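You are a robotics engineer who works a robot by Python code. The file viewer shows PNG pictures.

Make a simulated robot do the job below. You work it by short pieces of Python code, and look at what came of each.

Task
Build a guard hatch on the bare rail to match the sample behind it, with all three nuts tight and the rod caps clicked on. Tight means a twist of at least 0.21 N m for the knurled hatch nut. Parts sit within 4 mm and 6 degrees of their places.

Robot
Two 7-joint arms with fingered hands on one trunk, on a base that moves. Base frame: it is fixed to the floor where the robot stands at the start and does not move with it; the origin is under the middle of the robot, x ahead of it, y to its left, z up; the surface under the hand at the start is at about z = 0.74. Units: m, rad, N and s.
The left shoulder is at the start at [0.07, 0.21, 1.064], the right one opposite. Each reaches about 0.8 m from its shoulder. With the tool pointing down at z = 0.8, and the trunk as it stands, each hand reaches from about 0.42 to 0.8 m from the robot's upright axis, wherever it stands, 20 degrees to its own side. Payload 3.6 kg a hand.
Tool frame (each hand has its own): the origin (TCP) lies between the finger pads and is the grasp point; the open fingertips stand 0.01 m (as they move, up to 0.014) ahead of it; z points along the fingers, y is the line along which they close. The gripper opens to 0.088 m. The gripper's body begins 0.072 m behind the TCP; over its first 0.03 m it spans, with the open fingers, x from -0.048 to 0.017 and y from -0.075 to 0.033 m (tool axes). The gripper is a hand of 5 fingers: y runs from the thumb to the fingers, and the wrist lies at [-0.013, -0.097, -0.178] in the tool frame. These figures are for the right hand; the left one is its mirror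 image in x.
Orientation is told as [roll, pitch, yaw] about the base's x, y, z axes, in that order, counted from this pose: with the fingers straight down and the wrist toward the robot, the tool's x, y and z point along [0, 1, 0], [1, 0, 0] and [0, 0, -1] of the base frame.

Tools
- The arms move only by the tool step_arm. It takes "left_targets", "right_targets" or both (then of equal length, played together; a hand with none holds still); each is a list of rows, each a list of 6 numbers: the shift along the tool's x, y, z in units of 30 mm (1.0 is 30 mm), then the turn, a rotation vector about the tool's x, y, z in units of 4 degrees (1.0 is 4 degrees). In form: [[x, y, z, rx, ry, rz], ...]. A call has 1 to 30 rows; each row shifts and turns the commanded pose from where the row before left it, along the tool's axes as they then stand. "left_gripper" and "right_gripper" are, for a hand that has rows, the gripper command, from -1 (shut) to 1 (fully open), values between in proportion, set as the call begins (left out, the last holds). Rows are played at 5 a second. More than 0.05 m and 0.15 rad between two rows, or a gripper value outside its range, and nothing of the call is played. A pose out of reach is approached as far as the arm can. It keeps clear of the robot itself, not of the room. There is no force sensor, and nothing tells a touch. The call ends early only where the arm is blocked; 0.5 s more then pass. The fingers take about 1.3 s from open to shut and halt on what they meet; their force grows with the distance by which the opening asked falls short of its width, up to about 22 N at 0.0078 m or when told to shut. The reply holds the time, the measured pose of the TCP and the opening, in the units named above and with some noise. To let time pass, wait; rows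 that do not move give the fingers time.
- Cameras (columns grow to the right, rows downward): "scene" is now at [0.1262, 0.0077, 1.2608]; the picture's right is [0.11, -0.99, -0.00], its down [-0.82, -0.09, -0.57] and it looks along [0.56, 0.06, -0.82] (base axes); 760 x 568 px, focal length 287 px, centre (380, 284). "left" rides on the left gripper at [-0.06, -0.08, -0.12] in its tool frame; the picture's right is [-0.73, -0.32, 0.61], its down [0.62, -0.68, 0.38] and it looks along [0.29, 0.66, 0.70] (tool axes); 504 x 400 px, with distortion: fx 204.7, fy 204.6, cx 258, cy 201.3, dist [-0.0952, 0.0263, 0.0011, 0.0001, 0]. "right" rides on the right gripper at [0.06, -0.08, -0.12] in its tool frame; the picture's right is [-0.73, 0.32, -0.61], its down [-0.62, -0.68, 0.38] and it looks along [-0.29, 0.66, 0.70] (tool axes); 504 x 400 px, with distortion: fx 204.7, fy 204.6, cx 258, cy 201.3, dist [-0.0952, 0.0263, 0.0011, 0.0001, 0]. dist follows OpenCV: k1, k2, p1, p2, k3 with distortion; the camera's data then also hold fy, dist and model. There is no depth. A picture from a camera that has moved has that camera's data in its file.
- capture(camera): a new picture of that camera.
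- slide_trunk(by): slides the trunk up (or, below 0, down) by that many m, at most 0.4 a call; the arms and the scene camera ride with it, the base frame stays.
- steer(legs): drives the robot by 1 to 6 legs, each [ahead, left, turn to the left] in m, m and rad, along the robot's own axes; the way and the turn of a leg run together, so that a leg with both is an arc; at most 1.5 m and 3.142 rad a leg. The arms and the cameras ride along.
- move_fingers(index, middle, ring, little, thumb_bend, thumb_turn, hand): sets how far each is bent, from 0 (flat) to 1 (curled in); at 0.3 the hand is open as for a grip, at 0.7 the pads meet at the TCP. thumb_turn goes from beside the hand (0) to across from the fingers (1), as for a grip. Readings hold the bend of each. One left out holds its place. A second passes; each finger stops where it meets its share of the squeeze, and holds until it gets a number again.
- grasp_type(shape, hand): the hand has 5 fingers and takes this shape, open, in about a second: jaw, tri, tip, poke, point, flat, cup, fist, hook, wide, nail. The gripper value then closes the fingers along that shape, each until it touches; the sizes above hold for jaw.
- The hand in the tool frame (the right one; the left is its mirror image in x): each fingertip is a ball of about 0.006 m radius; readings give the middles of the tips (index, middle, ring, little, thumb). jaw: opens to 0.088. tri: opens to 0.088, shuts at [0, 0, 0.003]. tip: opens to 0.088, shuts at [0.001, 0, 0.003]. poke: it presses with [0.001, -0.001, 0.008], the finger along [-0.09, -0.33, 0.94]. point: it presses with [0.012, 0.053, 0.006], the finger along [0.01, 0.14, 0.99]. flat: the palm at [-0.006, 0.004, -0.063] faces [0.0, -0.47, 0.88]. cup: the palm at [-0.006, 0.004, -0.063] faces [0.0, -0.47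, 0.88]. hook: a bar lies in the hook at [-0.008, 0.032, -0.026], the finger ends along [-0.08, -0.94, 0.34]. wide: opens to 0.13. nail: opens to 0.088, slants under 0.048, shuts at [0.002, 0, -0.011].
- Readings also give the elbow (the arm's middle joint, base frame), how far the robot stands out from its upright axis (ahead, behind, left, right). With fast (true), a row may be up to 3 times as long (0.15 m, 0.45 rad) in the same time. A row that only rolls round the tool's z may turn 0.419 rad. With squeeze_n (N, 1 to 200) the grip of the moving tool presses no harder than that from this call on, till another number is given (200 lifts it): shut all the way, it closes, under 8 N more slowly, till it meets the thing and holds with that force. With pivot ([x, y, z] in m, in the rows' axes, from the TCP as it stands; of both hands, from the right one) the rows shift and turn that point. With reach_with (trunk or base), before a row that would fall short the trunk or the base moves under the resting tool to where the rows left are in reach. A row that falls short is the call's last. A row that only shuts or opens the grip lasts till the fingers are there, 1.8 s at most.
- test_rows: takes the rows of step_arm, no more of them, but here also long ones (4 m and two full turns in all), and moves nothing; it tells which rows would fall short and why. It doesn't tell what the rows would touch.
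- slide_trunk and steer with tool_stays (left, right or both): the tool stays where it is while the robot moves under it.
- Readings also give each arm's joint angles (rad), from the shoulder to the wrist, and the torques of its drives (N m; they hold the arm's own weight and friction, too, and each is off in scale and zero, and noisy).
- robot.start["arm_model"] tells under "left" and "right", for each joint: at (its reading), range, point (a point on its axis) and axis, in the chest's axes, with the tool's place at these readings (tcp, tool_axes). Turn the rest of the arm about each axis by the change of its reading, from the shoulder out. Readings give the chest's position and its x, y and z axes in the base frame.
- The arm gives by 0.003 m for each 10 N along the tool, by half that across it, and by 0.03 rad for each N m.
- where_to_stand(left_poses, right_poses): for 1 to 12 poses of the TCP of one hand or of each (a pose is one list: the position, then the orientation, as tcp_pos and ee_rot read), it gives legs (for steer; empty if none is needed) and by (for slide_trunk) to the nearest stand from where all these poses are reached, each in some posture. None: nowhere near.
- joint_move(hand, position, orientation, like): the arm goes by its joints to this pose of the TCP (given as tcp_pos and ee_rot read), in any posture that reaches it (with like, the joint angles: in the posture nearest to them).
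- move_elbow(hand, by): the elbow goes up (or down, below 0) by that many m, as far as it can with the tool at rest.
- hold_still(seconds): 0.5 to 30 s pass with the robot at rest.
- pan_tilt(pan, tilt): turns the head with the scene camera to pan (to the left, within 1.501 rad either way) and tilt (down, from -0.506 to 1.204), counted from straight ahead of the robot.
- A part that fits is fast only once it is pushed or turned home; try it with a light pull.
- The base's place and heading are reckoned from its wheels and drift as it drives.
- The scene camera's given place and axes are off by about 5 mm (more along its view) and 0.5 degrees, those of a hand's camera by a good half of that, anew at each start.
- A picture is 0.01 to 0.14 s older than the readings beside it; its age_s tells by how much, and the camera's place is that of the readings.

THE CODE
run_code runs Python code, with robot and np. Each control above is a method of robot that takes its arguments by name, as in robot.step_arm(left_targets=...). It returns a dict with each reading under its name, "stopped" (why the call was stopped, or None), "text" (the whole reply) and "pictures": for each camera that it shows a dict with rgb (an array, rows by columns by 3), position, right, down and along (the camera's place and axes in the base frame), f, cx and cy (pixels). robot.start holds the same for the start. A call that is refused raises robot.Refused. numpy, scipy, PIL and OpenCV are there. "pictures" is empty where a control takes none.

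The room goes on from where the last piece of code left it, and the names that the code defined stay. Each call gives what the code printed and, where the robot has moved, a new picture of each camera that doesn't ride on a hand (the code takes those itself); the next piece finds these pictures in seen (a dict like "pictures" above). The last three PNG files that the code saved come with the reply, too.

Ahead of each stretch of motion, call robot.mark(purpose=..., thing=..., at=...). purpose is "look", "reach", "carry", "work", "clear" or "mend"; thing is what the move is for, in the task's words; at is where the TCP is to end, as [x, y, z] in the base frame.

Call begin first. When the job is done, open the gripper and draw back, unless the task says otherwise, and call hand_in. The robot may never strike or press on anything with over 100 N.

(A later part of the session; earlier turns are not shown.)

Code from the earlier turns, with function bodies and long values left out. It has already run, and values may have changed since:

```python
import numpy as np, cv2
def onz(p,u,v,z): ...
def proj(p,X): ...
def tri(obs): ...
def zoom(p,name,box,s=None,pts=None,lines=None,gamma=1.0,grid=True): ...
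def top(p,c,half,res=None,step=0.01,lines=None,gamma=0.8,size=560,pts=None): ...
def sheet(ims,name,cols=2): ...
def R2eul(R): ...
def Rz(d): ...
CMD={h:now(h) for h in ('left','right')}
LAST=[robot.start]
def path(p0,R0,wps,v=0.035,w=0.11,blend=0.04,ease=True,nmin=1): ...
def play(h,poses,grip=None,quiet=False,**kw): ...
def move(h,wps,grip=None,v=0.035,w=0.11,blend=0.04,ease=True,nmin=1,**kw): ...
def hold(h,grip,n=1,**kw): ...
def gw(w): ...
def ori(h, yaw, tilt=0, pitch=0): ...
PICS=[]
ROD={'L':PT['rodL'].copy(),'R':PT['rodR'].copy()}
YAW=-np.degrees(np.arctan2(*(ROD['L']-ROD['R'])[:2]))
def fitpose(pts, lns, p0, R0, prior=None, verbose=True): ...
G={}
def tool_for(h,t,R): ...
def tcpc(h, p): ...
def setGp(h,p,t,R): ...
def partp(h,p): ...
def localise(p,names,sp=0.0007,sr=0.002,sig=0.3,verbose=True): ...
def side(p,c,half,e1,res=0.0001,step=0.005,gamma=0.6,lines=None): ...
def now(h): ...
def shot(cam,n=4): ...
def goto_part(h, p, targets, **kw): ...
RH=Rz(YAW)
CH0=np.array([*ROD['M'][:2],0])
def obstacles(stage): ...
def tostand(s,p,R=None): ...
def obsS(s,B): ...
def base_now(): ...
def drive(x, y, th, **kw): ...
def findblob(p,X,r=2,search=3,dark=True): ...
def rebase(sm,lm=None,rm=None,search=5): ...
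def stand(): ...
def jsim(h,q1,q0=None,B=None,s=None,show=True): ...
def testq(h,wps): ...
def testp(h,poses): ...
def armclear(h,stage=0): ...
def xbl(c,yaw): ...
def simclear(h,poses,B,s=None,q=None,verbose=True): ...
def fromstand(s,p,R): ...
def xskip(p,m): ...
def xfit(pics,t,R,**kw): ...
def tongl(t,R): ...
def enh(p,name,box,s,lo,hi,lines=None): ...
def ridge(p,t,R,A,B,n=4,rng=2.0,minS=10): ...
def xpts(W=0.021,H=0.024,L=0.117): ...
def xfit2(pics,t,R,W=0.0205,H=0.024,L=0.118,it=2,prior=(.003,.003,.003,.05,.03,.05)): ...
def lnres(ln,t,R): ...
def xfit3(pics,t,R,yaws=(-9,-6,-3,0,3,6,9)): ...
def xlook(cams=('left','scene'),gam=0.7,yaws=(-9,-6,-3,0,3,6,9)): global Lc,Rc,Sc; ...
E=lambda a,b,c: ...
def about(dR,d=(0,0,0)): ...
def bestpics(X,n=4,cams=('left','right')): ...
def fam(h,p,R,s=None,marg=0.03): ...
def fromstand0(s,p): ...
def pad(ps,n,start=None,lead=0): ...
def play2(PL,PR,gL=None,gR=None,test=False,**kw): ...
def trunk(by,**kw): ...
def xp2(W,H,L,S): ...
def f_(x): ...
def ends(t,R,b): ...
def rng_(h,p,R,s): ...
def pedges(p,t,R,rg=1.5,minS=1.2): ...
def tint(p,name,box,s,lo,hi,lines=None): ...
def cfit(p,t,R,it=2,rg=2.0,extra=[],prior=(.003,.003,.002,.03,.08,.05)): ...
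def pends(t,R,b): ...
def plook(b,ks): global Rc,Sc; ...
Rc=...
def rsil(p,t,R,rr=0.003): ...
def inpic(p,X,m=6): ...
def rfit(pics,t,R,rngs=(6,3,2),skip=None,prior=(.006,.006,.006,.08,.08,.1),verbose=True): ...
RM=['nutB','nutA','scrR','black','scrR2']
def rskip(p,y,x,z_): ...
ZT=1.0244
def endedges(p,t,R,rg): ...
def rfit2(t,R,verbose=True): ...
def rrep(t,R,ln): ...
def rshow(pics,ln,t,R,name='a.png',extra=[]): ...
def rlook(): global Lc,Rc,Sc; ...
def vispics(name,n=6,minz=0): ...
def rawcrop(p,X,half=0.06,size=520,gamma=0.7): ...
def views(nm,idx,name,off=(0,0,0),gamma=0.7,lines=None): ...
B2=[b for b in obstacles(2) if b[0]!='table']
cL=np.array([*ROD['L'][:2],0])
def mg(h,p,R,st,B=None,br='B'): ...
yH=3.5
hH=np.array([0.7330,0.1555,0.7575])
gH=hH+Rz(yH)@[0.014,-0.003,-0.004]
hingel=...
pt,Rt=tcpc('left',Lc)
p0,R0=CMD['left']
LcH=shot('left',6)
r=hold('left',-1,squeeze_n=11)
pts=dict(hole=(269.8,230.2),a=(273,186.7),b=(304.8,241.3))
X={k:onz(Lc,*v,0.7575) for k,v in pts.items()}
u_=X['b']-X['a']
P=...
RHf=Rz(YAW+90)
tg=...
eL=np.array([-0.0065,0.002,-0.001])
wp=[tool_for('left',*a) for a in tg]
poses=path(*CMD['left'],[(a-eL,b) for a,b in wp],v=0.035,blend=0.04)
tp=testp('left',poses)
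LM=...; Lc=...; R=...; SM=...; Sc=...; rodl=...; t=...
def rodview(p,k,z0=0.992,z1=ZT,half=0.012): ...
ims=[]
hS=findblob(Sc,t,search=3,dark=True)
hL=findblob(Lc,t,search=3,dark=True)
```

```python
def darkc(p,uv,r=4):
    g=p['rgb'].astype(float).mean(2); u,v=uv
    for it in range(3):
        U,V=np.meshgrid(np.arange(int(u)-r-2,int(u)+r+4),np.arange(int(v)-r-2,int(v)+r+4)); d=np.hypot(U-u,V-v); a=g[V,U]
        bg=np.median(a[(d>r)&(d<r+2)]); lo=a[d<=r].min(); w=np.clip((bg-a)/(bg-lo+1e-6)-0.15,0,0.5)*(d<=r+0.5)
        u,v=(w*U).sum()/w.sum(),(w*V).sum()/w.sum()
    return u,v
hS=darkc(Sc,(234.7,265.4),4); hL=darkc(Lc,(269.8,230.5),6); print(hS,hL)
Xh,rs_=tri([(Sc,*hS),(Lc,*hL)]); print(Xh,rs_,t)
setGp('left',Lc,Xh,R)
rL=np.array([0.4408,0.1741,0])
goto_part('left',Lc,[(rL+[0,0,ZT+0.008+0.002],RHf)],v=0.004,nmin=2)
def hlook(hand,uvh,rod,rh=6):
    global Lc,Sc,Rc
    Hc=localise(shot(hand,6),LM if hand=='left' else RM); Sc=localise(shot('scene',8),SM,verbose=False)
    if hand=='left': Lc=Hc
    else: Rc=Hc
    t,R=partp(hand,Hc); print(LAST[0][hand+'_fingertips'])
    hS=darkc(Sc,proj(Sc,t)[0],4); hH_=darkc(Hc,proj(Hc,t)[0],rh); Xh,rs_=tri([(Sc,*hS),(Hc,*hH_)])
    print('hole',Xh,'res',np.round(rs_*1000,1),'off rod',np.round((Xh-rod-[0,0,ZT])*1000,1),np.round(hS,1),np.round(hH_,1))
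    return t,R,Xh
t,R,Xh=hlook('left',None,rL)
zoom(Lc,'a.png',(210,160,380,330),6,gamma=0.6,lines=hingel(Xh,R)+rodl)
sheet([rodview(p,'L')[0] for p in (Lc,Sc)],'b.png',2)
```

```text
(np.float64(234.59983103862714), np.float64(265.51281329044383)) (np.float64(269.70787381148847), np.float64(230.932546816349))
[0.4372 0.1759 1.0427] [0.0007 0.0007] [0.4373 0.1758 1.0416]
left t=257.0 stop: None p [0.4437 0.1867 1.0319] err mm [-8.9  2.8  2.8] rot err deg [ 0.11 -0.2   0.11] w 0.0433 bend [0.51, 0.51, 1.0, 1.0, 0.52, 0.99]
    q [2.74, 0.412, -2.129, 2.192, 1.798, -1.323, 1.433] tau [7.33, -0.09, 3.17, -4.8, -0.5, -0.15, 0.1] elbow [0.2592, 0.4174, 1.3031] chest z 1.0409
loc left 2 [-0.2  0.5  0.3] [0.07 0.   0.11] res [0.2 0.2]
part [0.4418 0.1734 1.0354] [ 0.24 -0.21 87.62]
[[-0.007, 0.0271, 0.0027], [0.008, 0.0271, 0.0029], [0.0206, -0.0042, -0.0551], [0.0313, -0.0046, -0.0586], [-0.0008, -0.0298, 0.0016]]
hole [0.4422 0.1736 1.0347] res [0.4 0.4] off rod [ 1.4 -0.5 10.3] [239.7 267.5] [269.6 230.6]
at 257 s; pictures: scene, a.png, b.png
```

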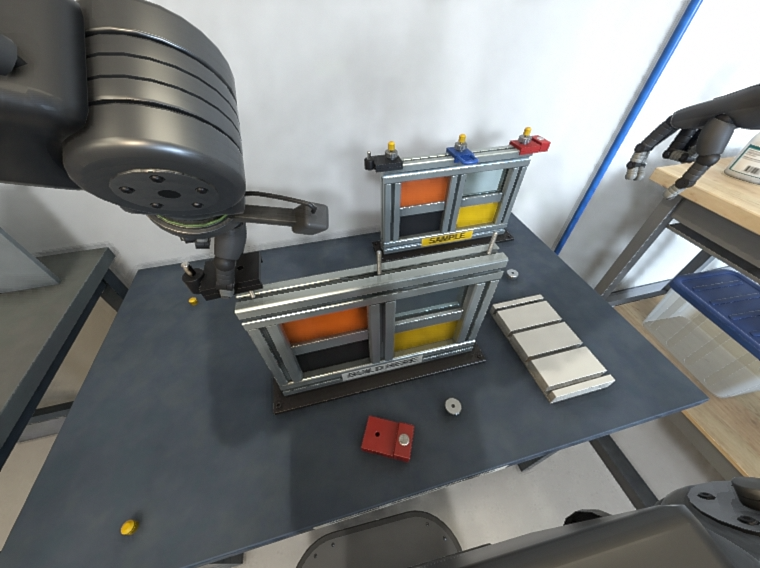

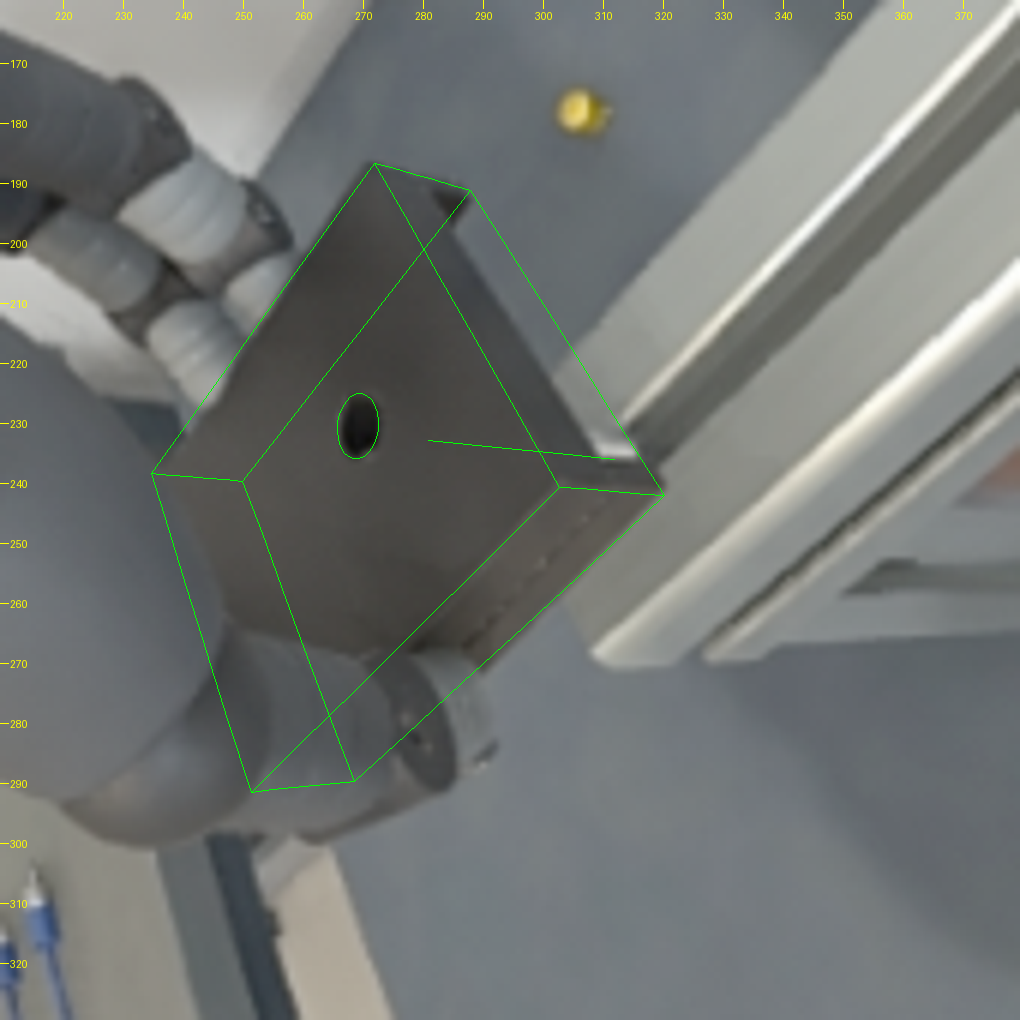

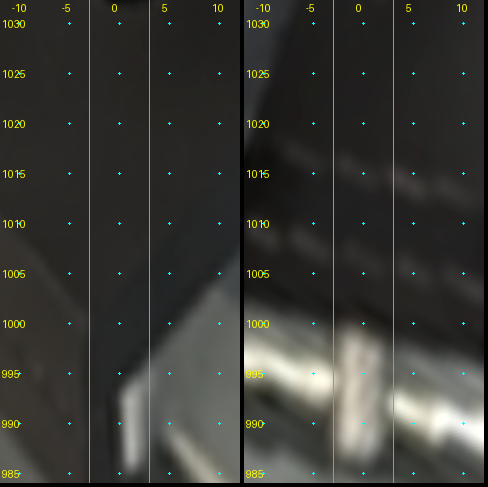

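```python
p0,R0=CMD['left']; d_=np.array([-0.0011,0.0003,0])
play('left',[(p0+d_+[0,0,a],R0) for a in (0,-0.002,-0.005,-0.008,-0.012)])
t,R,Xh=hlook('left',None,rL)
zoom(Lc,'a.png',(210,160,380,330),6,gamma=0.6)
```

```text
left t=258.6 stop: None p [0.4408 0.1872 1.0188] err mm [-10.7   3.    1.7] rot err deg [ 0.11 -0.19  0.1 ] w 0.0429 bend [0.51, 0.51, 1.0, 1.0, 0.52, 1.0]
    q [2.724, 0.408, -2.14, 2.222, 1.77, -1.307, 1.471] tau [7.82, 0.27, 3.09, -4.22, -0.08, -0.27, 0.04] elbow [0.2645, 0.4121, 1.3001] chest z 1.0409
loc left 2 [0.5 0.4 0.3] [ 0.05 -0.17  0.14] res [0.3 0. ]
part [0.4398 0.1738 1.0225] [ 0.08 -0.21 87.63]
[[-0.007, 0.0271, 0.0027], [0.0078, 0.0271, 0.0028], [0.0206, -0.0042, -0.0551], [0.0313, -0.0046, -0.0586], [0.0005, -0.0288, 0.0014]]
hole [0.4411 0.1788 1.0196] res [0.1 0.1] off rod [ 0.3  4.7 -4.8] [239.8 279.2] [267.5 234.4]
at 259 s; pictures: scene, a.png
```

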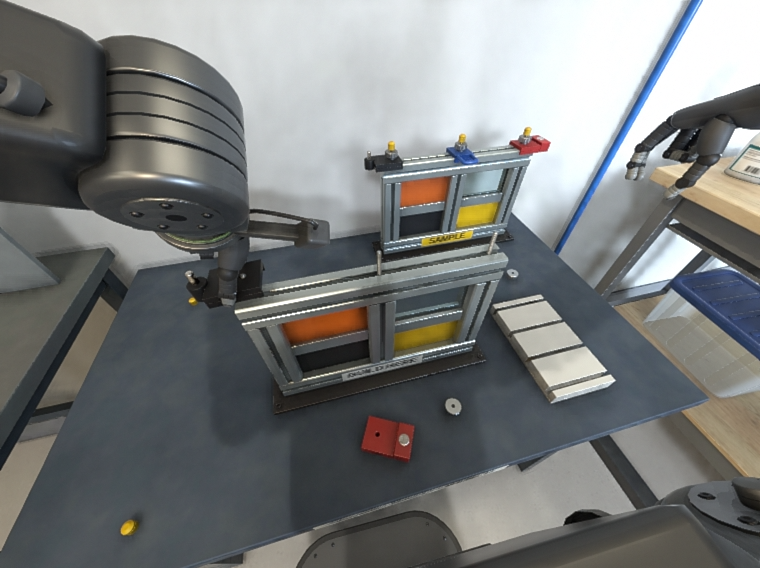

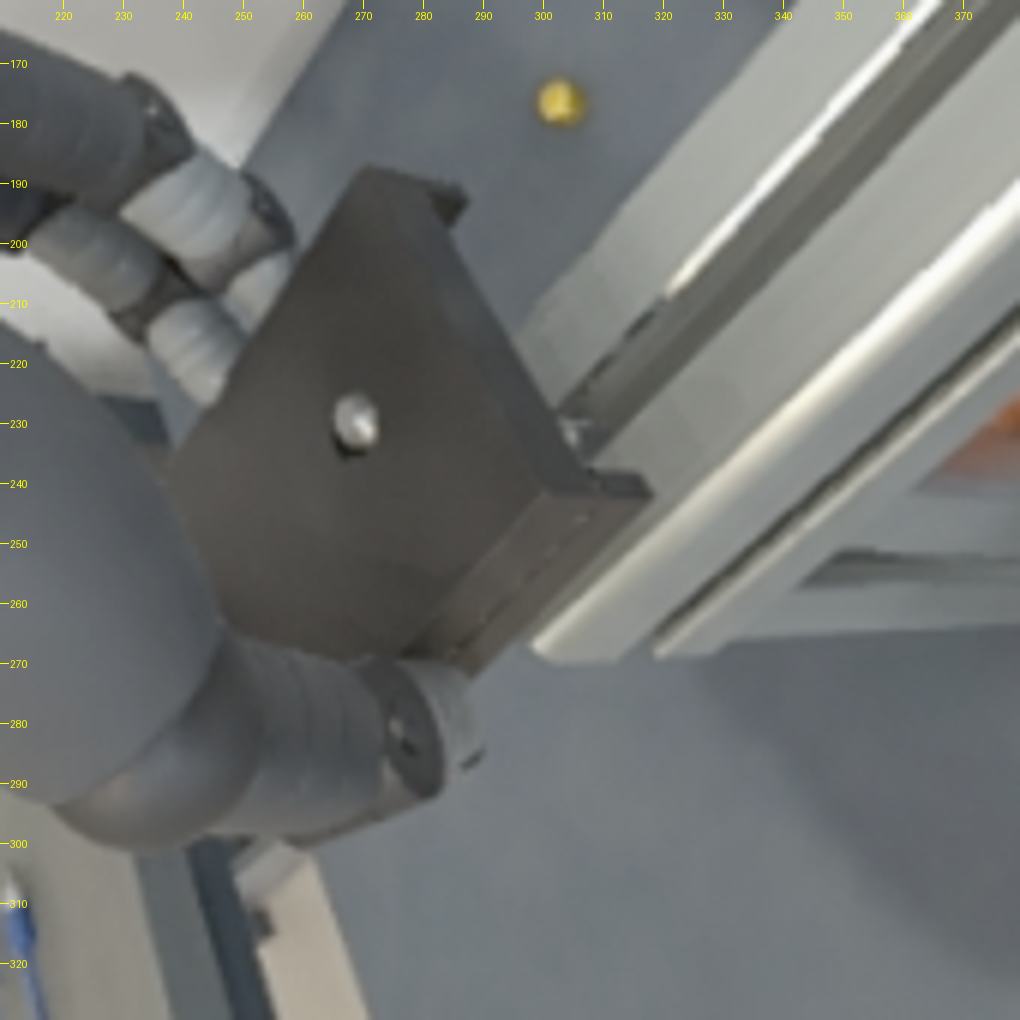

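```python
p0,R0=CMD['left']; d_=np.array([0.0006,0.0,0])
play('left',[(p0+d_+[0,0,a],R0) for a in (-0.004,-0.010,-0.015,-0.019,-0.022,-0.025,-0.026)])
Lc=localise(shot('left',6),LM); Sc=localise(shot('scene',8),SM,verbose=False)
t,R=partp('left',Lc); tf=rL+[0,0,0.998]
zoom(Lc,'a.png',(210,160,380,330),6,gamma=0.6,lines=hingel(tf,RHf))
q_=proj(Sc,tf)[0]; zoom(Sc,'b.png',(q_[0]-60,q_[1]-50,q_[0]+50,q_[1]+60),9,gamma=0.6,lines=hingel(tf,RHf))
```

```text
left t=260.4 stop: None p [0.4437 0.1876 0.9927] err mm [-8.4  3.4  1.6] rot err deg [ 0.09 -0.26  0.09] w 0.0431 bend [0.51, 0.51, 1.0, 1.0, 0.52, 1.0]
    q [2.691, 0.382, -2.176, 2.265, 1.709, -1.262, 1.552] tau [7.71, 0.11, 2.6, -4.0, -0.44, -0.25, 0.1] elbow [0.2739, 0.4077, 1.298] chest z 1.0412
loc left 1 [-0.4  0.6  0.1] [0.11 0.06 0.03] res [0.2]
part [0.4416 0.1744 0.996 ] [ 0.25 -0.24 87.52]
at 260 s; pictures: scene, a.png, b.png
```

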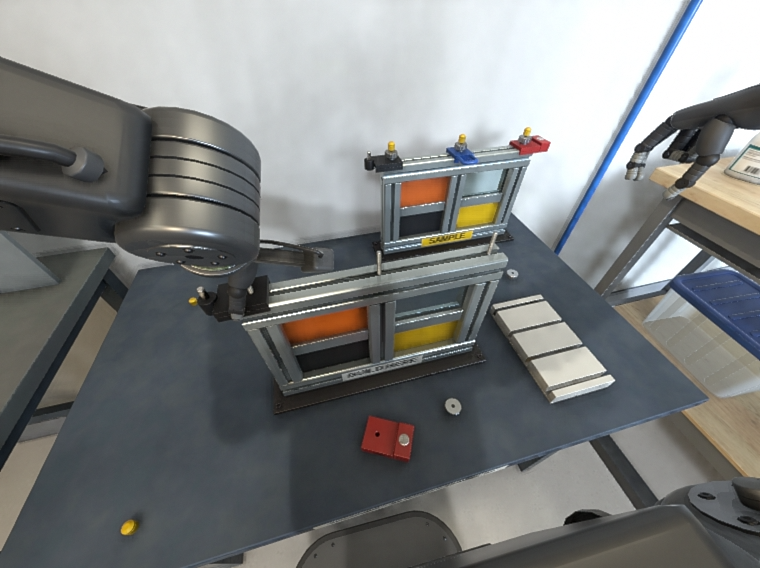

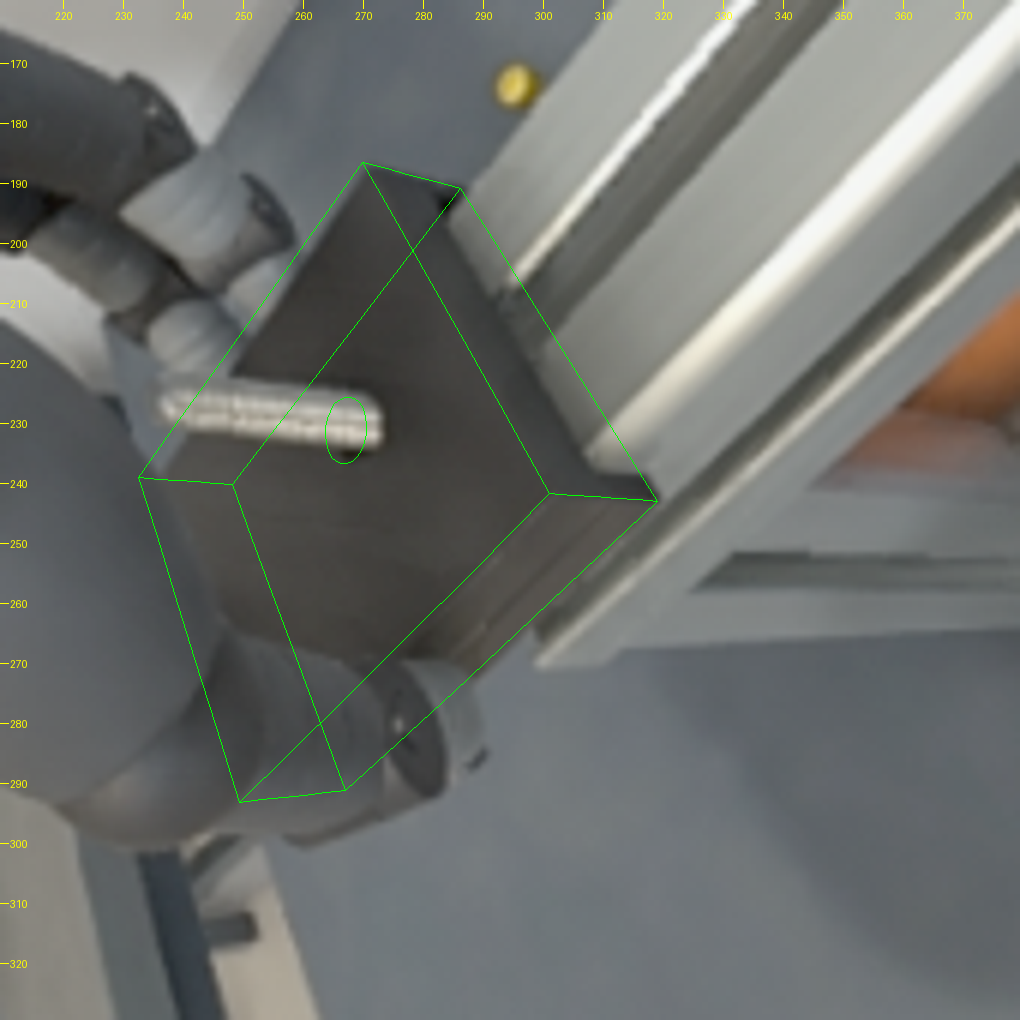

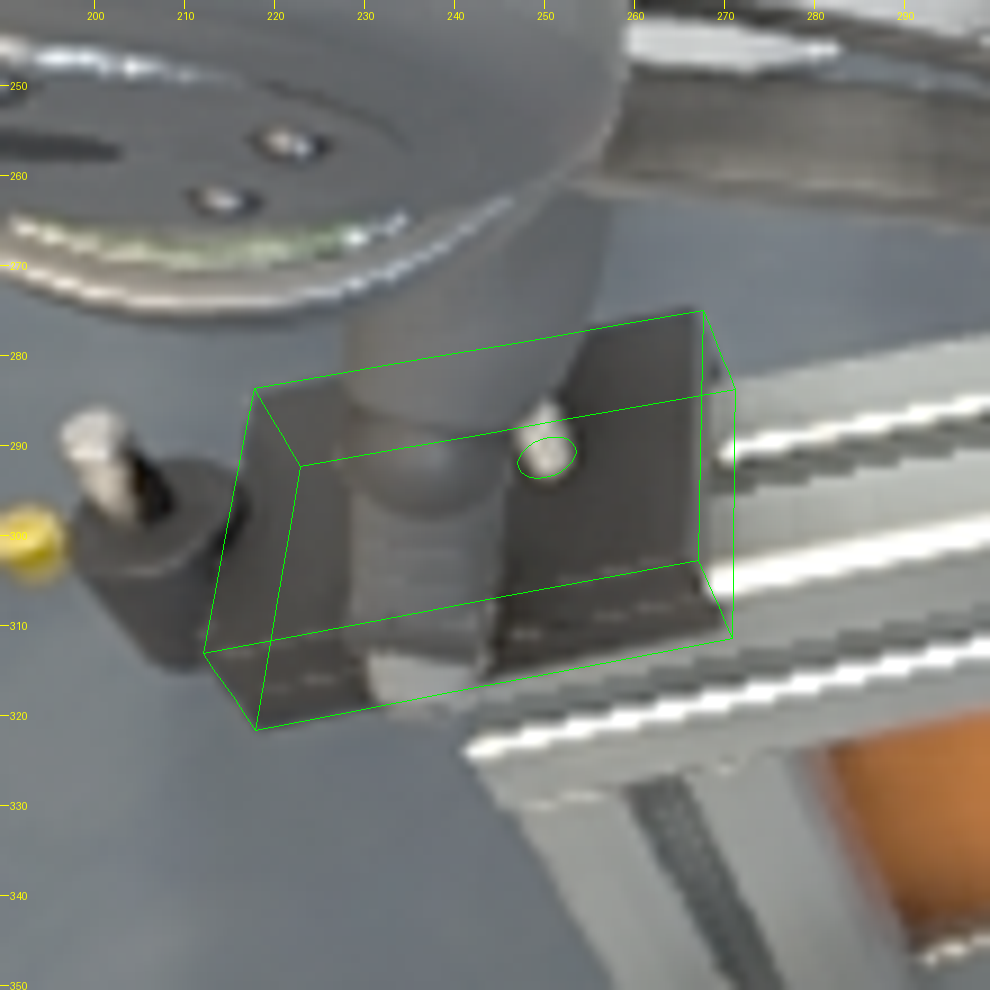

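```python
Sc=localise(shot('scene',8),SM); Lc=localise(shot('left',6),LM)
zoom(Sc,'s.png',(0,0,760,568),2,gamma=0.8)
zoom(Lc,'l.png',(0,0,504,400),2,gamma=0.7)
```

```text
loc scene 4 [ 0.2 -0.   0.2] [-0.01 -0.03  0.03] res [0.2 0.1 0.3 1.2]
loc left 1 [-0.4  0.6  0.1] [0.11 0.06 0.03] res [0.2]
at 260 s; pictures: s.png, l.png
```

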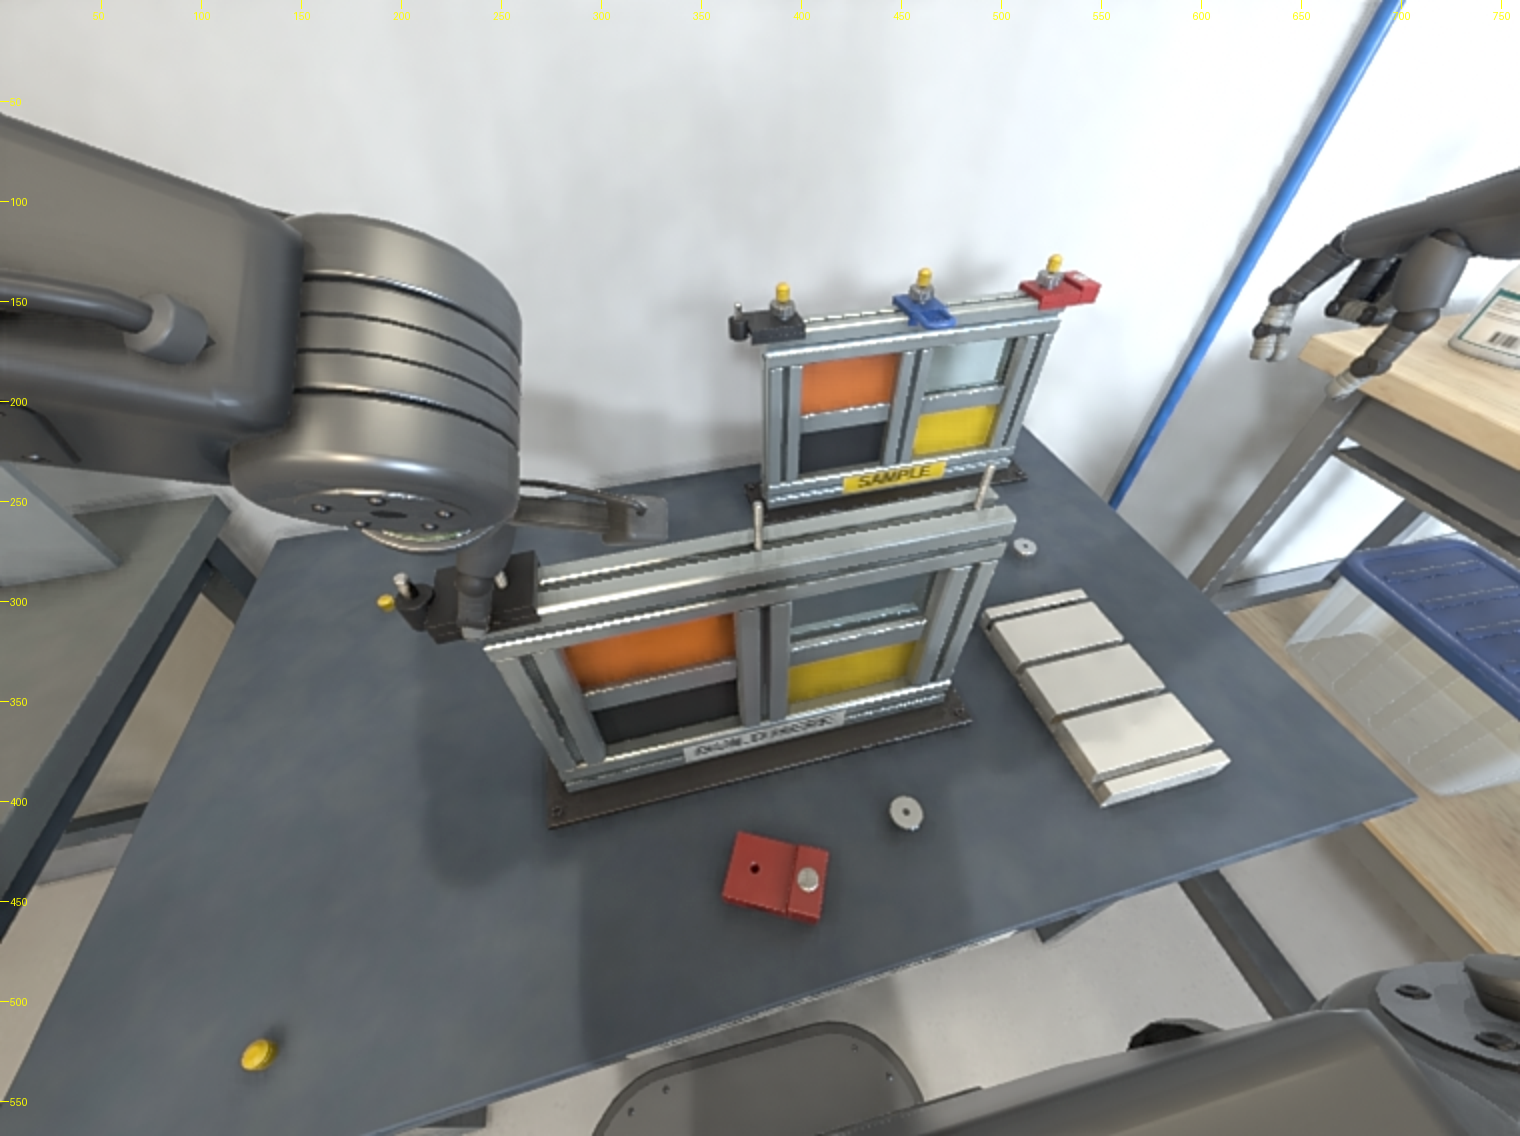

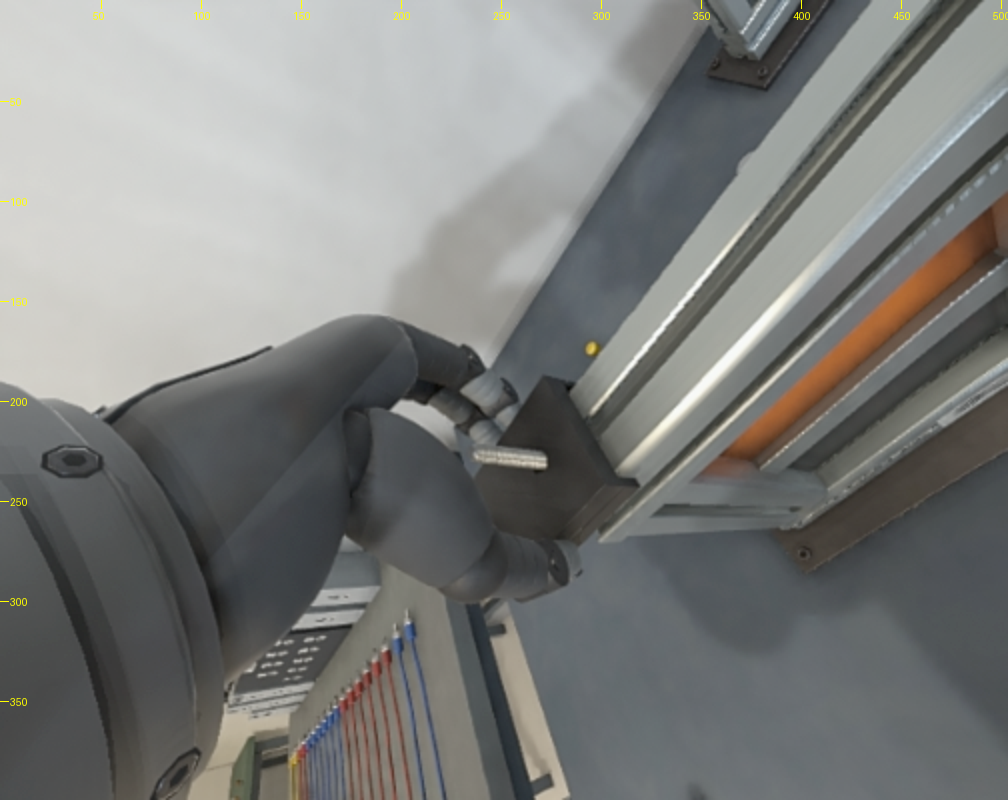

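```python
h='left'
p0,R0_=CMD[h]; print(p0, np.degrees(R2eul(R0_)))
robot.mark(purpose='clear',thing='hinge',at=[float(p0[0]),float(p0[1]),1.08])
P1=[(p0,R0_)]*2+path(p0,R0_,[(p0+[0,0,0.02],R0_),(p0+[0,0,0.085],R0_)],v=0.025)
print(testp(h,P1))
r=play(h,P1,gw(0.066))
```

```text
[0.4521 0.1842 0.9911] [17.936   0.2527 -2.3444]
every row is in reach
left t=263.4 stop: None p [0.4446 0.1865 1.0772] err mm [-7.5  2.3  1.1] rot err deg [ 0.11 -0.2   0.1 ] w 0.0661 bend [0.4, 0.4, 0.95, 0.96, 0.41, 0.99]
    q [2.838, 0.407, -2.138, 2.087, 1.915, -1.349, 1.281] tau [7.41, -0.13, 2.53, -4.93, -0.38, -0.16, 0.12] elbow [0.2356, 0.4154, 1.3132] chest z 1.041
at 263 s; pictures: scene
```

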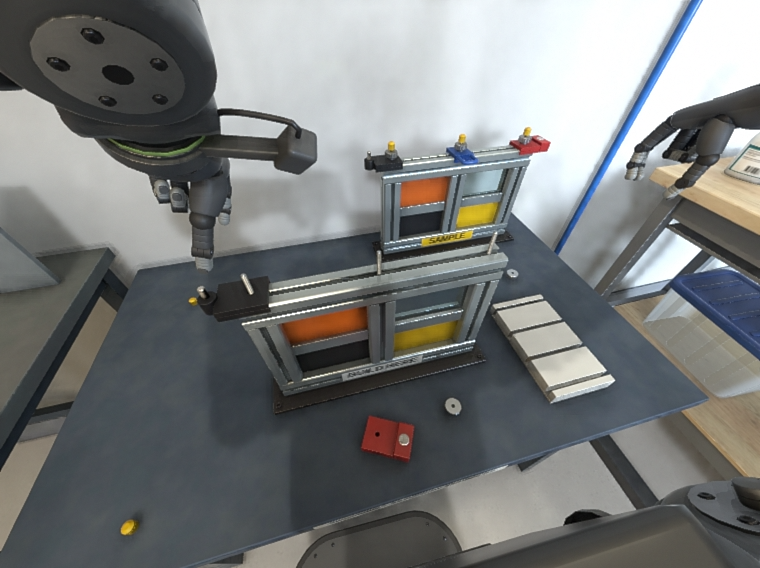

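```python
Sc=localise(shot('scene',10),SM); Lc=localise(shot('left',8),LM)
th=np.array([0.4408,0.1741,0.998])
ln=hingel(th,Rz(YAW))
q=proj(Sc,th)[0]; zoom(Sc,'s.png',(q[0]-70,q[1]-45,q[0]+60,q[1]+45),8,gamma=0.6,lines=ln)
q=proj(Lc,th)[0]; zoom(Lc,'l.png',(q[0]-60,q[1]-45,q[0]+60,q[1]+45),8,gamma=0.6,lines=ln)
zoom(Sc,'s2.png',(355,115,560,180),6,gamma=0.8)
```

```text
loc scene 4 [ 0.1 -0.   0.2] [-0.02 -0.04  0.04] res [0.2 0.1 0.2 1.2]
loc left 2 [-0.5  0.4  0.5] [0.06 0.03 0.1 ] res [0.3 0.5]
at 263 s; pictures: s.png, l.png, s2.png
```

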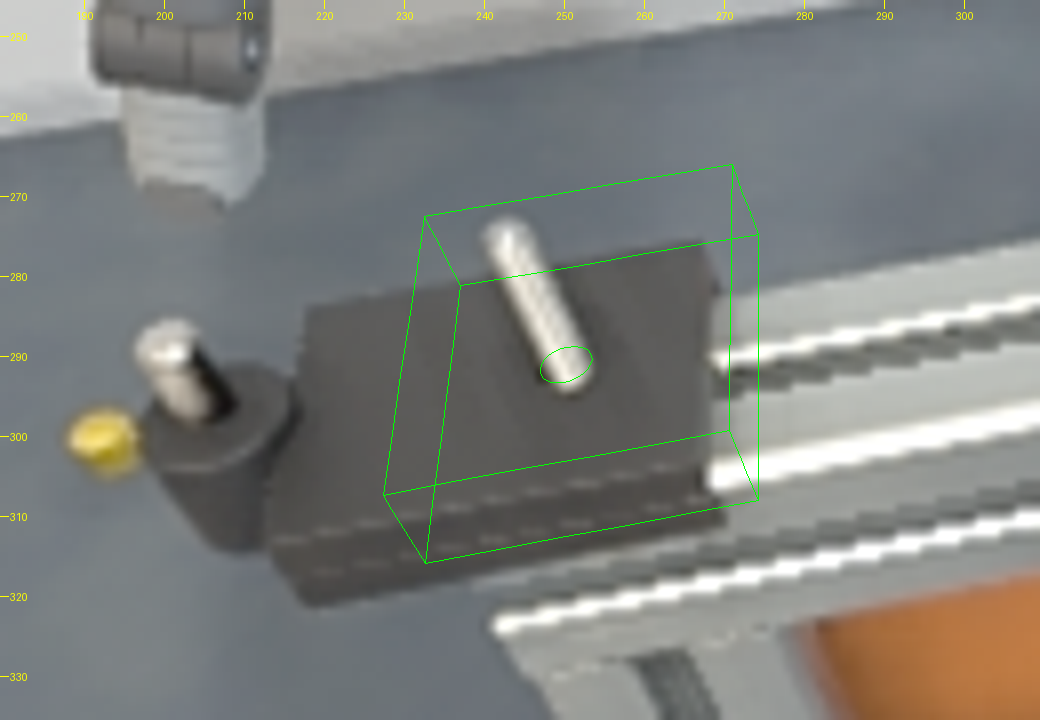

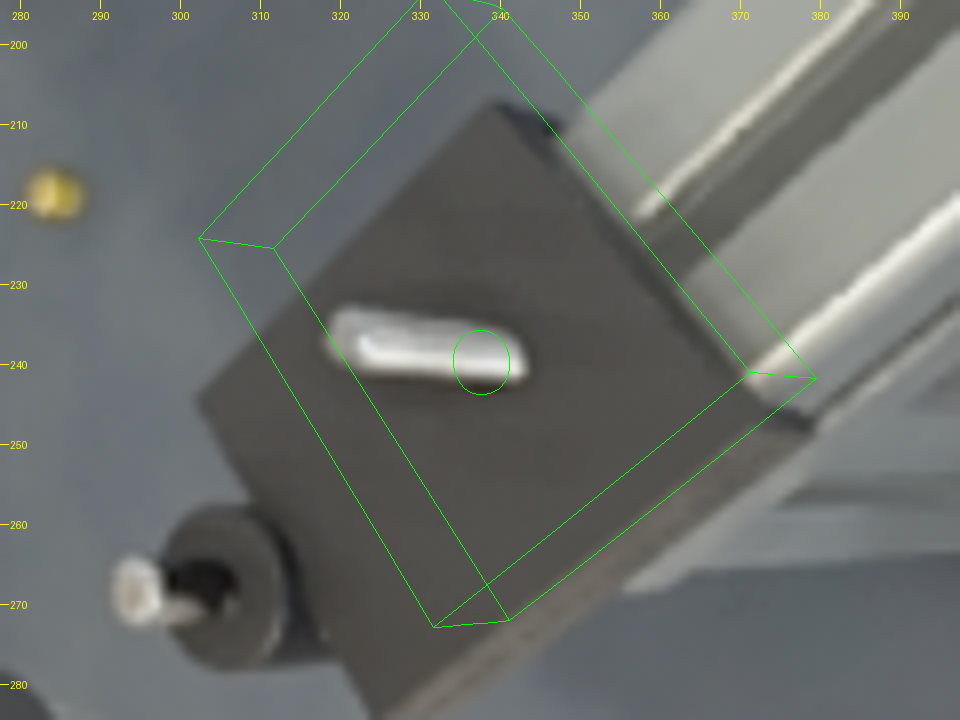

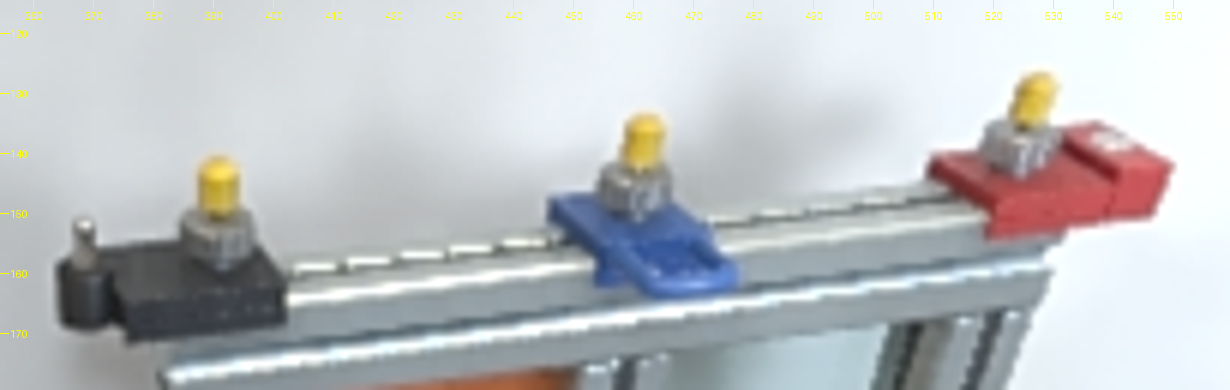

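```python
ln=hingel(th,Rz(YAW+90))
q=proj(Sc,th)[0]; zoom(Sc,'s.png',(q[0]-70,q[1]-45,q[0]+60,q[1]+45),7,gamma=0.6,lines=ln)
q=proj(Lc,th)[0]; zoom(Lc,'l.png',(q[0]-60,q[1]-45,q[0]+60,q[1]+55),7,gamma=0.6,lines=ln)
hB=np.array([0.5465,0.0748,0.7575])
print([ (p['cam'],np.round(p['position'],2)) for p in bestpics(hB,4)])
ims=[top(p,hB+[0,-0.015,0],0.06,size=520) for p in bestpics(hB,4)]
sheet(ims,'t.png')
```

```text
Traceback (most recent call last):
  File "code179", line 5, in <module>
    print([ (p['cam'],np.round(p['position'],2)) for p in bestpics(hB,4)])
             ~^^^^^^^
TypeError: tuple indices must be integers or slices, not str
at 263 s; pictures: s.png, l.png
```

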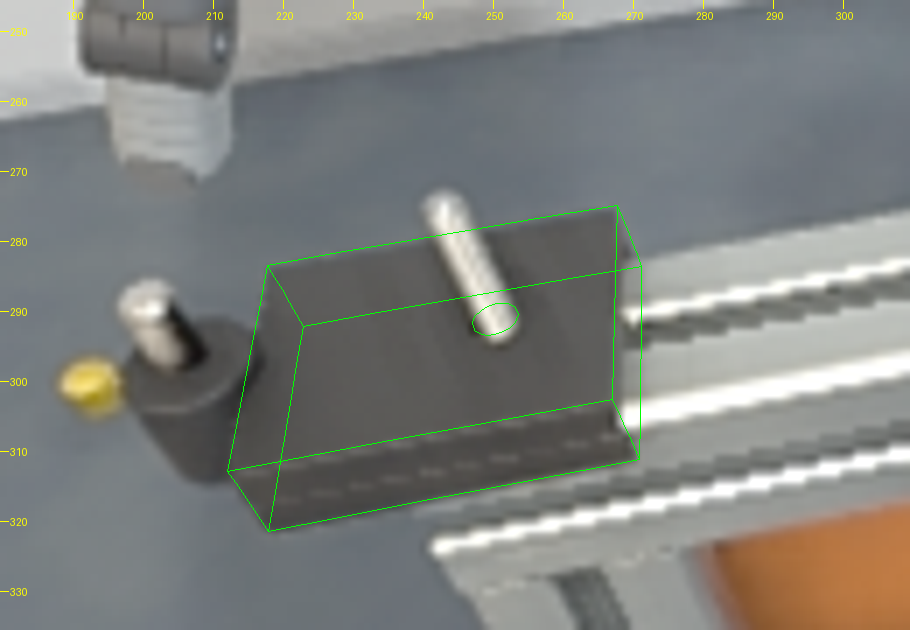

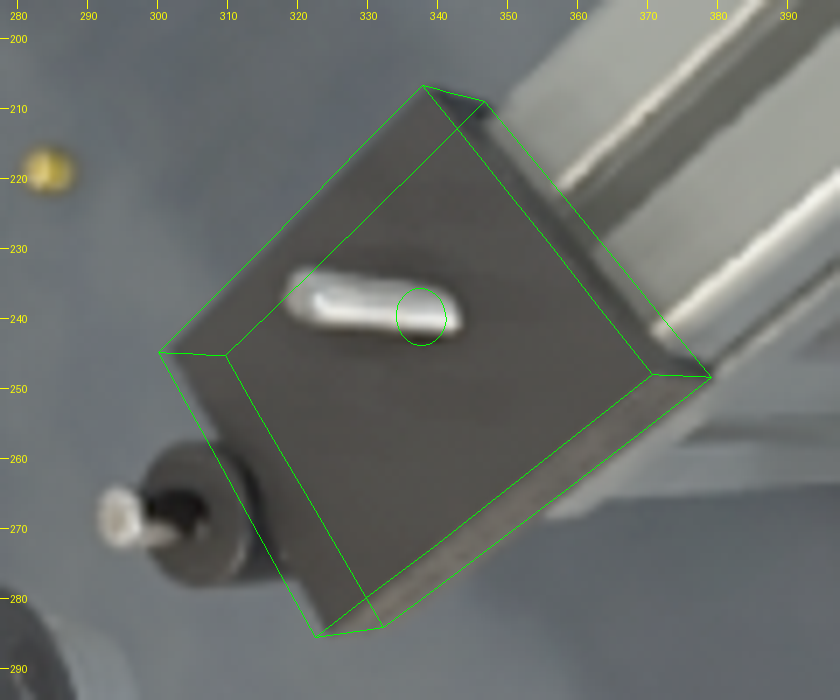

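```python
bp=bestpics(hB,6)
for b in bp: print([a if not isinstance(a,dict) else (a['cam'],np.round(a['position'],2)) for a in b])
```

```text
[0.293, 80, 'right', [253.0, 215.0], [0.35, 0.15, 0.96]]
[0.293, 82, 'right', [253.0, 215.0], [0.35, 0.15, 0.96]]
[0.296, 129, 'left', [299.0, 192.0], [0.36, 0.03, 0.98]]
[0.302, 79, 'right', [248.0, 217.0], [0.35, 0.15, 0.98]]
[0.302, 127, 'left', [301.0, 195.0], [0.36, 0.03, 0.99]]
[0.305, 93, 'right', [176.0, 136.0], [0.34, -0.02, 0.96]]
at 263 s; pictures: none, as the robot has not moved
```

```python
bp=bestpics(hB,400)
cand=[]
for b in bp:
    p=PICS[b[1]]; q=proj(p,hB+[0,0.012,0])[0].astype(int); c=p['rgb'][q[1],q[0]].astype(int)
    if c[2]>c[0]+35: cand.append(b)
print(len(cand)); 
seenpos=[];sel=[]
for b in cand:
    if all(np.linalg.norm(np.array(b[4])-a)>0.04 for a in seenpos): seenpos.append(np.array(b[4])); sel.append(b)
print(sel[:8])
sheet([rawcrop(PICS[b[1]],hB+[0,-0.015,0],0.06,500) for b in sel[:4]],'t.png')
```

```text
48
[(0.293, 80, 'right', [253.0, 215.0], [0.35, 0.15, 0.96]), (0.296, 129, 'left', [299.0, 192.0], [0.36, 0.03, 0.98]), (0.419, 166, 'right', [123.0, 191.0], [0.36, -0.0, 1.12]), (0.443, 64, 'right', [184.0, 211.0], [0.35, -0.2, 1.05]), (0.462, 106, 'left', [332.0, 229.0], [0.36, 0.04, 1.18]), (0.463, 98, 'left', [280.0, 323.0], [0.51, 0.16, 1.21]), (0.472, 139, 'left', [354.0, 189.0], [0.33, 0.17, 1.17]), (0.505, 71, 'right', [142.0, 221.0], [0.37, 0.05, 1.23])]
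at 263 s; pictures: t.png
```

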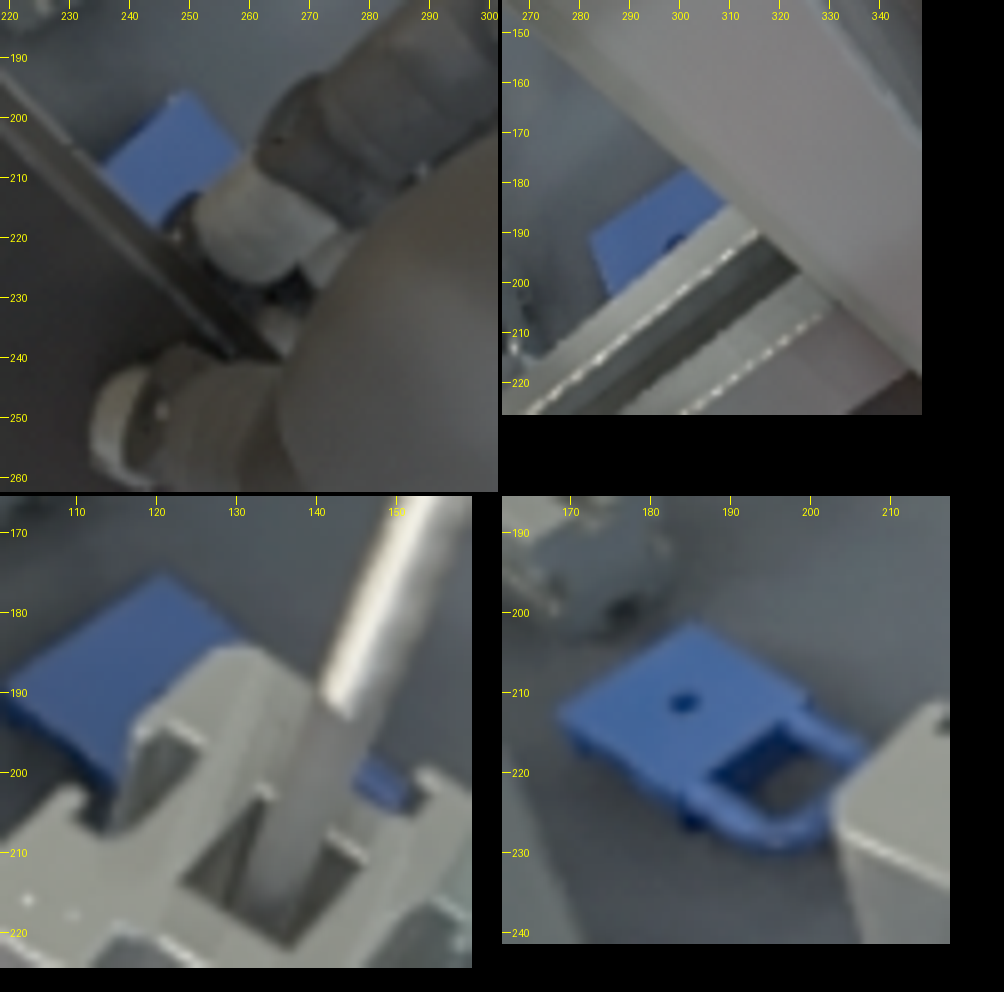

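```python
B3=obstacles(2)+[('hinge',CH0,RH,(-.025,.14,.98),(.025,.225,1.015))]
B3n=[b for b in B3 if b[0]!='table']
hB=np.array([0.5465,0.0748,0.753])
pM=np.array([*ROD['M'][:2],0.994])
for st in [(0.04,0.12,-30,0.2),(0.04,0.12,-30,0.16),(0.04,0.12,-35,0.2),(0.02,0.12,-30,0.2),(0.0,0.12,-30,0.18)]:
    print(st)
    for tl in (0,10):
        print('  tilt',tl,'pick',mg('left',hB,ori('left',-98,tl),st,B3n),'above',mg('left',hB+[0,0,0.3],ori('left',-98,tl),st,B3n),'place',mg('left',pM,ori('left',-182.5,tl),st),mg('left',pM+[0,0,0.06],ori('left',-182.5,tl),st))
    print('  latch',[mg('left',np.array([0.3056,0.044,0.753]),ori('left',-30,tl,pt),st,B3n) for tl,pt in ((0,0),(-18,0),(0,-15),(10,-15),(10,0))])
    print('  cap3',[mg('left',np.array([0.3006,0.4069,0.753]),ori('left',y,0),st,B3n) for y in (60,30,0,-30,-60,-90)])
    print('  nutA',[mg('left',np.array([0.6643,-0.0011,0.753]),ori('left',y,0),st,B3n) for y in (-30,-50,-70,-90)])
    print('  nutC',[mg('left',np.array([0.3181,-0.0798,0.753]),ori('left',y,0),st,B3n) for y in (0,-30,-60,-90)])
```

```text
(0.04, 0.12, -30, 0.2)
  tilt 0 pick 0.93/14 above 0.55/129 place 0.28 0.22
  tilt 10 pick 0.78/37 above 0.51/135 place 0.20 0.13
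  latch ['0.49/70', '0.32/80', '0.23/52', '0.29/49', '0.49/67']
  cap3 ['0.18/131', '0.15/179', '0.28/222', '0.49/218', '0.67/211', '0.74/204']
  nutA ['0.85/2', '0.93/-8', '0.73/17', '0.16/0']
  nutC ['0.12/65', '0.32/59', '0.47/54', '0.74/-49']
(0.04, 0.12, -30, 0.16)
  tilt 0 pick 0.90/14 above 0.54/129 place 0.24 0.16
  tilt 10 pick 0.79/37 above 0.47/135 place 0.15 0.07
  latch ['0.37/70', '0.30/80', '0.13/52', '0.21/-36', '0.34/67']
  cap3 ['0.14/131', '0.08/179', '0.19/222', '0.40/218', '0.18/211', '0.10/204']
  nutA ['0.78/10', '0.93/10', '0.95/11', '0.68/1']
  nutC ['0.07/65', '0.23/59', '0.36/54', '0.66/-52']
(0.04, 0.12, -35, 0.2)
  tilt 0 pick 0.96/14 above 0.48/129 place 0.27 0.23
  tilt 10 pick 0.82/37 above 0.50/135 place 0.21 0.13
  latch ['0.48/70', '0.33/80', '0.25/52', '0.32/49', '0.46/67']
  cap3 ['0.15/131', '0.11/179', '0.23/222', '0.38/218', '0.58/211', '0.76/204']
  nutA ['0.84/19', '1.02/7', '0.88/28', '0.57/20']
  nutC ['0.12/65', '0.31/59', '0.47/54', '0.73/-52']
(0.02, 0.12, -30, 0.2)
  tilt 0 pick 0.91/14 above 0.59/129 place 0.24 0.17
  tilt 10 pick 0.73/26 above 0.50/135 place 0.14 0.09
  latch ['0.50/70', '0.33/80', '0.23/52', '0.33/-24', '0.50/67']
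  cap3 ['0.24/131', '0.18/179', '0.32/222', '0.50/218', '0.69/211', '0.76/204']
  nutA ['0.88/-4', '0.79/-52', '0.52/-40', '--']
  nutC ['0.12/65', '0.32/59', '0.46/54', '0.79/-40']
(0.0, 0.12, -30, 0.18)
  tilt 0 pick 0.87/10 above 0.53/129 place 0.18 0.11
  tilt 10 pick 0.69/19 above 0.45/135 place 0.09 0.03
  latch ['0.42/70', '0.29/80', '0.21/-11', '0.34/-23', '0.44/67']
  cap3 ['0.26/131', '0.19/179', '0.31/222', '0.48/218', '0.26/211', '0.17/204']
  nutA ['0.86/-24', '0.74/0', '0.40/-46', '--']
  nutC ['0.09/65', '0.28/59', '0.43/-28', '0.77/-31']
at 263 s; pictures: none, as the robot has not moved
```

```python
st=(0.04,0.12,-32,0.2)
s0=stand(); a,b=tostand(s0,*CMD['left']); a=a+[0,0,st[3]-s0[3]]; pS,RS=fromstand(st,a,b); print(pS)
Rg=ori('left',-98,10); Rp=ori('left',-182.5,10)
P1=path(pS,RS,[(hB+[0.01,0,0.30],Rg),(hB+[0.005,0,0.05],Rg),(hB,Rg)],v=0.045)
q1=simclear('left',P1,B3n,st,LAST[0]['left_joint angles'])
P2=path(hB,Rg,[(hB+[0.005,0,0.05],Rg),(hB+[0.005,0,0.30],Rg),(pM+[0,0,0.06],Rp),(pM,Rp)],v=0.045)
q2=simclear('left',P2,B3n,st,q1)
pR=np.array([*ROD['R'][:2],0.994])
print([ (y,mg('left',pR+[0,-0.018,0.0],ori('left',-2.5,tl),st),mg('left',pR+[0,-0.018,0.06],ori('left',-2.5,tl),st)) for y,tl in ((0,0),(0,10),(0,-18))])
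```

```text
[ 0.4387 -0.0139  1.2986]
[(0, 0.15, 265, 'upper/hinge'), (0, 0.2, 265, 'upper/hinge'), (0, 0.25, 265, 'upper/hinge'), (0, 0.27, 246, 'palm/rodM'), (0, 0.25, 228, 'palm/rodM'), (0, 0.26, 210, 'palm/rodM'), (0, 0.28, 194, 'palm/rodM'), (0, 0.32, 181, 'palm/rodM'), (0, 0.39, 169, 'palm/rodM'), (0, 0.46, 160, 'palm/rodM'), (0, 0.53, 154, 'palm/rodM'), (0, 0.51, 142, 'palm/top'), (0, 0.54, 121, 'palm/top'), (0, 0.6, 96, 'cam/hinge'), (0, 0.61, 62, 'cam/hinge'), (0, 0.64, 40, 'cam/hinge'), (0, 0.65, 38, 'cam/top'), (0, 0.6, 38, 'cam/top'), (0, 0.57, 39, 'cam/postL'), (0, 0.58, 37, 'cam/postL')] 
 q [ 0.93  0.82 -1.71  1.2   2.29 -0.62 -1.33]
[(0, 0.63, 39, 'cam/postL'), (0, 0.7, 37, 'cam/top'), (0, 0.73, 37, 'cam/hinge'), (0, 0.67, 44, 'cam/hinge'), (0, 0.6, 73, 'cam/hinge'), (0, 0.52, 103, 'palm/top'), (0, 0.44, 126, 'palm/top'), (0, 0.37, 134, 'palm/top'), (0, 0.32, 128, 'palm/top'), (0, 0.28, 122, 'palm/rodM'), (0, 0.24, 113, 'palm/rodM'), (0, 0.2, 105, 'palm/rodM'), (0, 0.17, 97, 'palm/rodM'), (0, 0.14, 90, 'palm/rodM'), (0, 0.12, 84, 'palm/rodM'), (0, 0.1, 78, 'palm/rodM'), (0, 0.09, 74, 'palm/rodM'), (0, 0.07, 71, 'palm/rodM'), (0, 0.06, 69, 'palm/rodM'), (0, 0.05, 68, 'palm/rodM'), (0, 0.06, 58, 'palm/rodM'), (0, 0.12, 27, 'palm/rodM'), (0, 0.14, 13, 'palm/rodM')] 
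 q [ 1.81  0.49 -2.22  1.67  2.44 -1.28 -1.8 ]
[(0, '0.24', '0.24'), (0, '0.24', '0.28'), (0, '0.04', '0.06')]
at 263 s; pictures: none, as the robot has not moved
```

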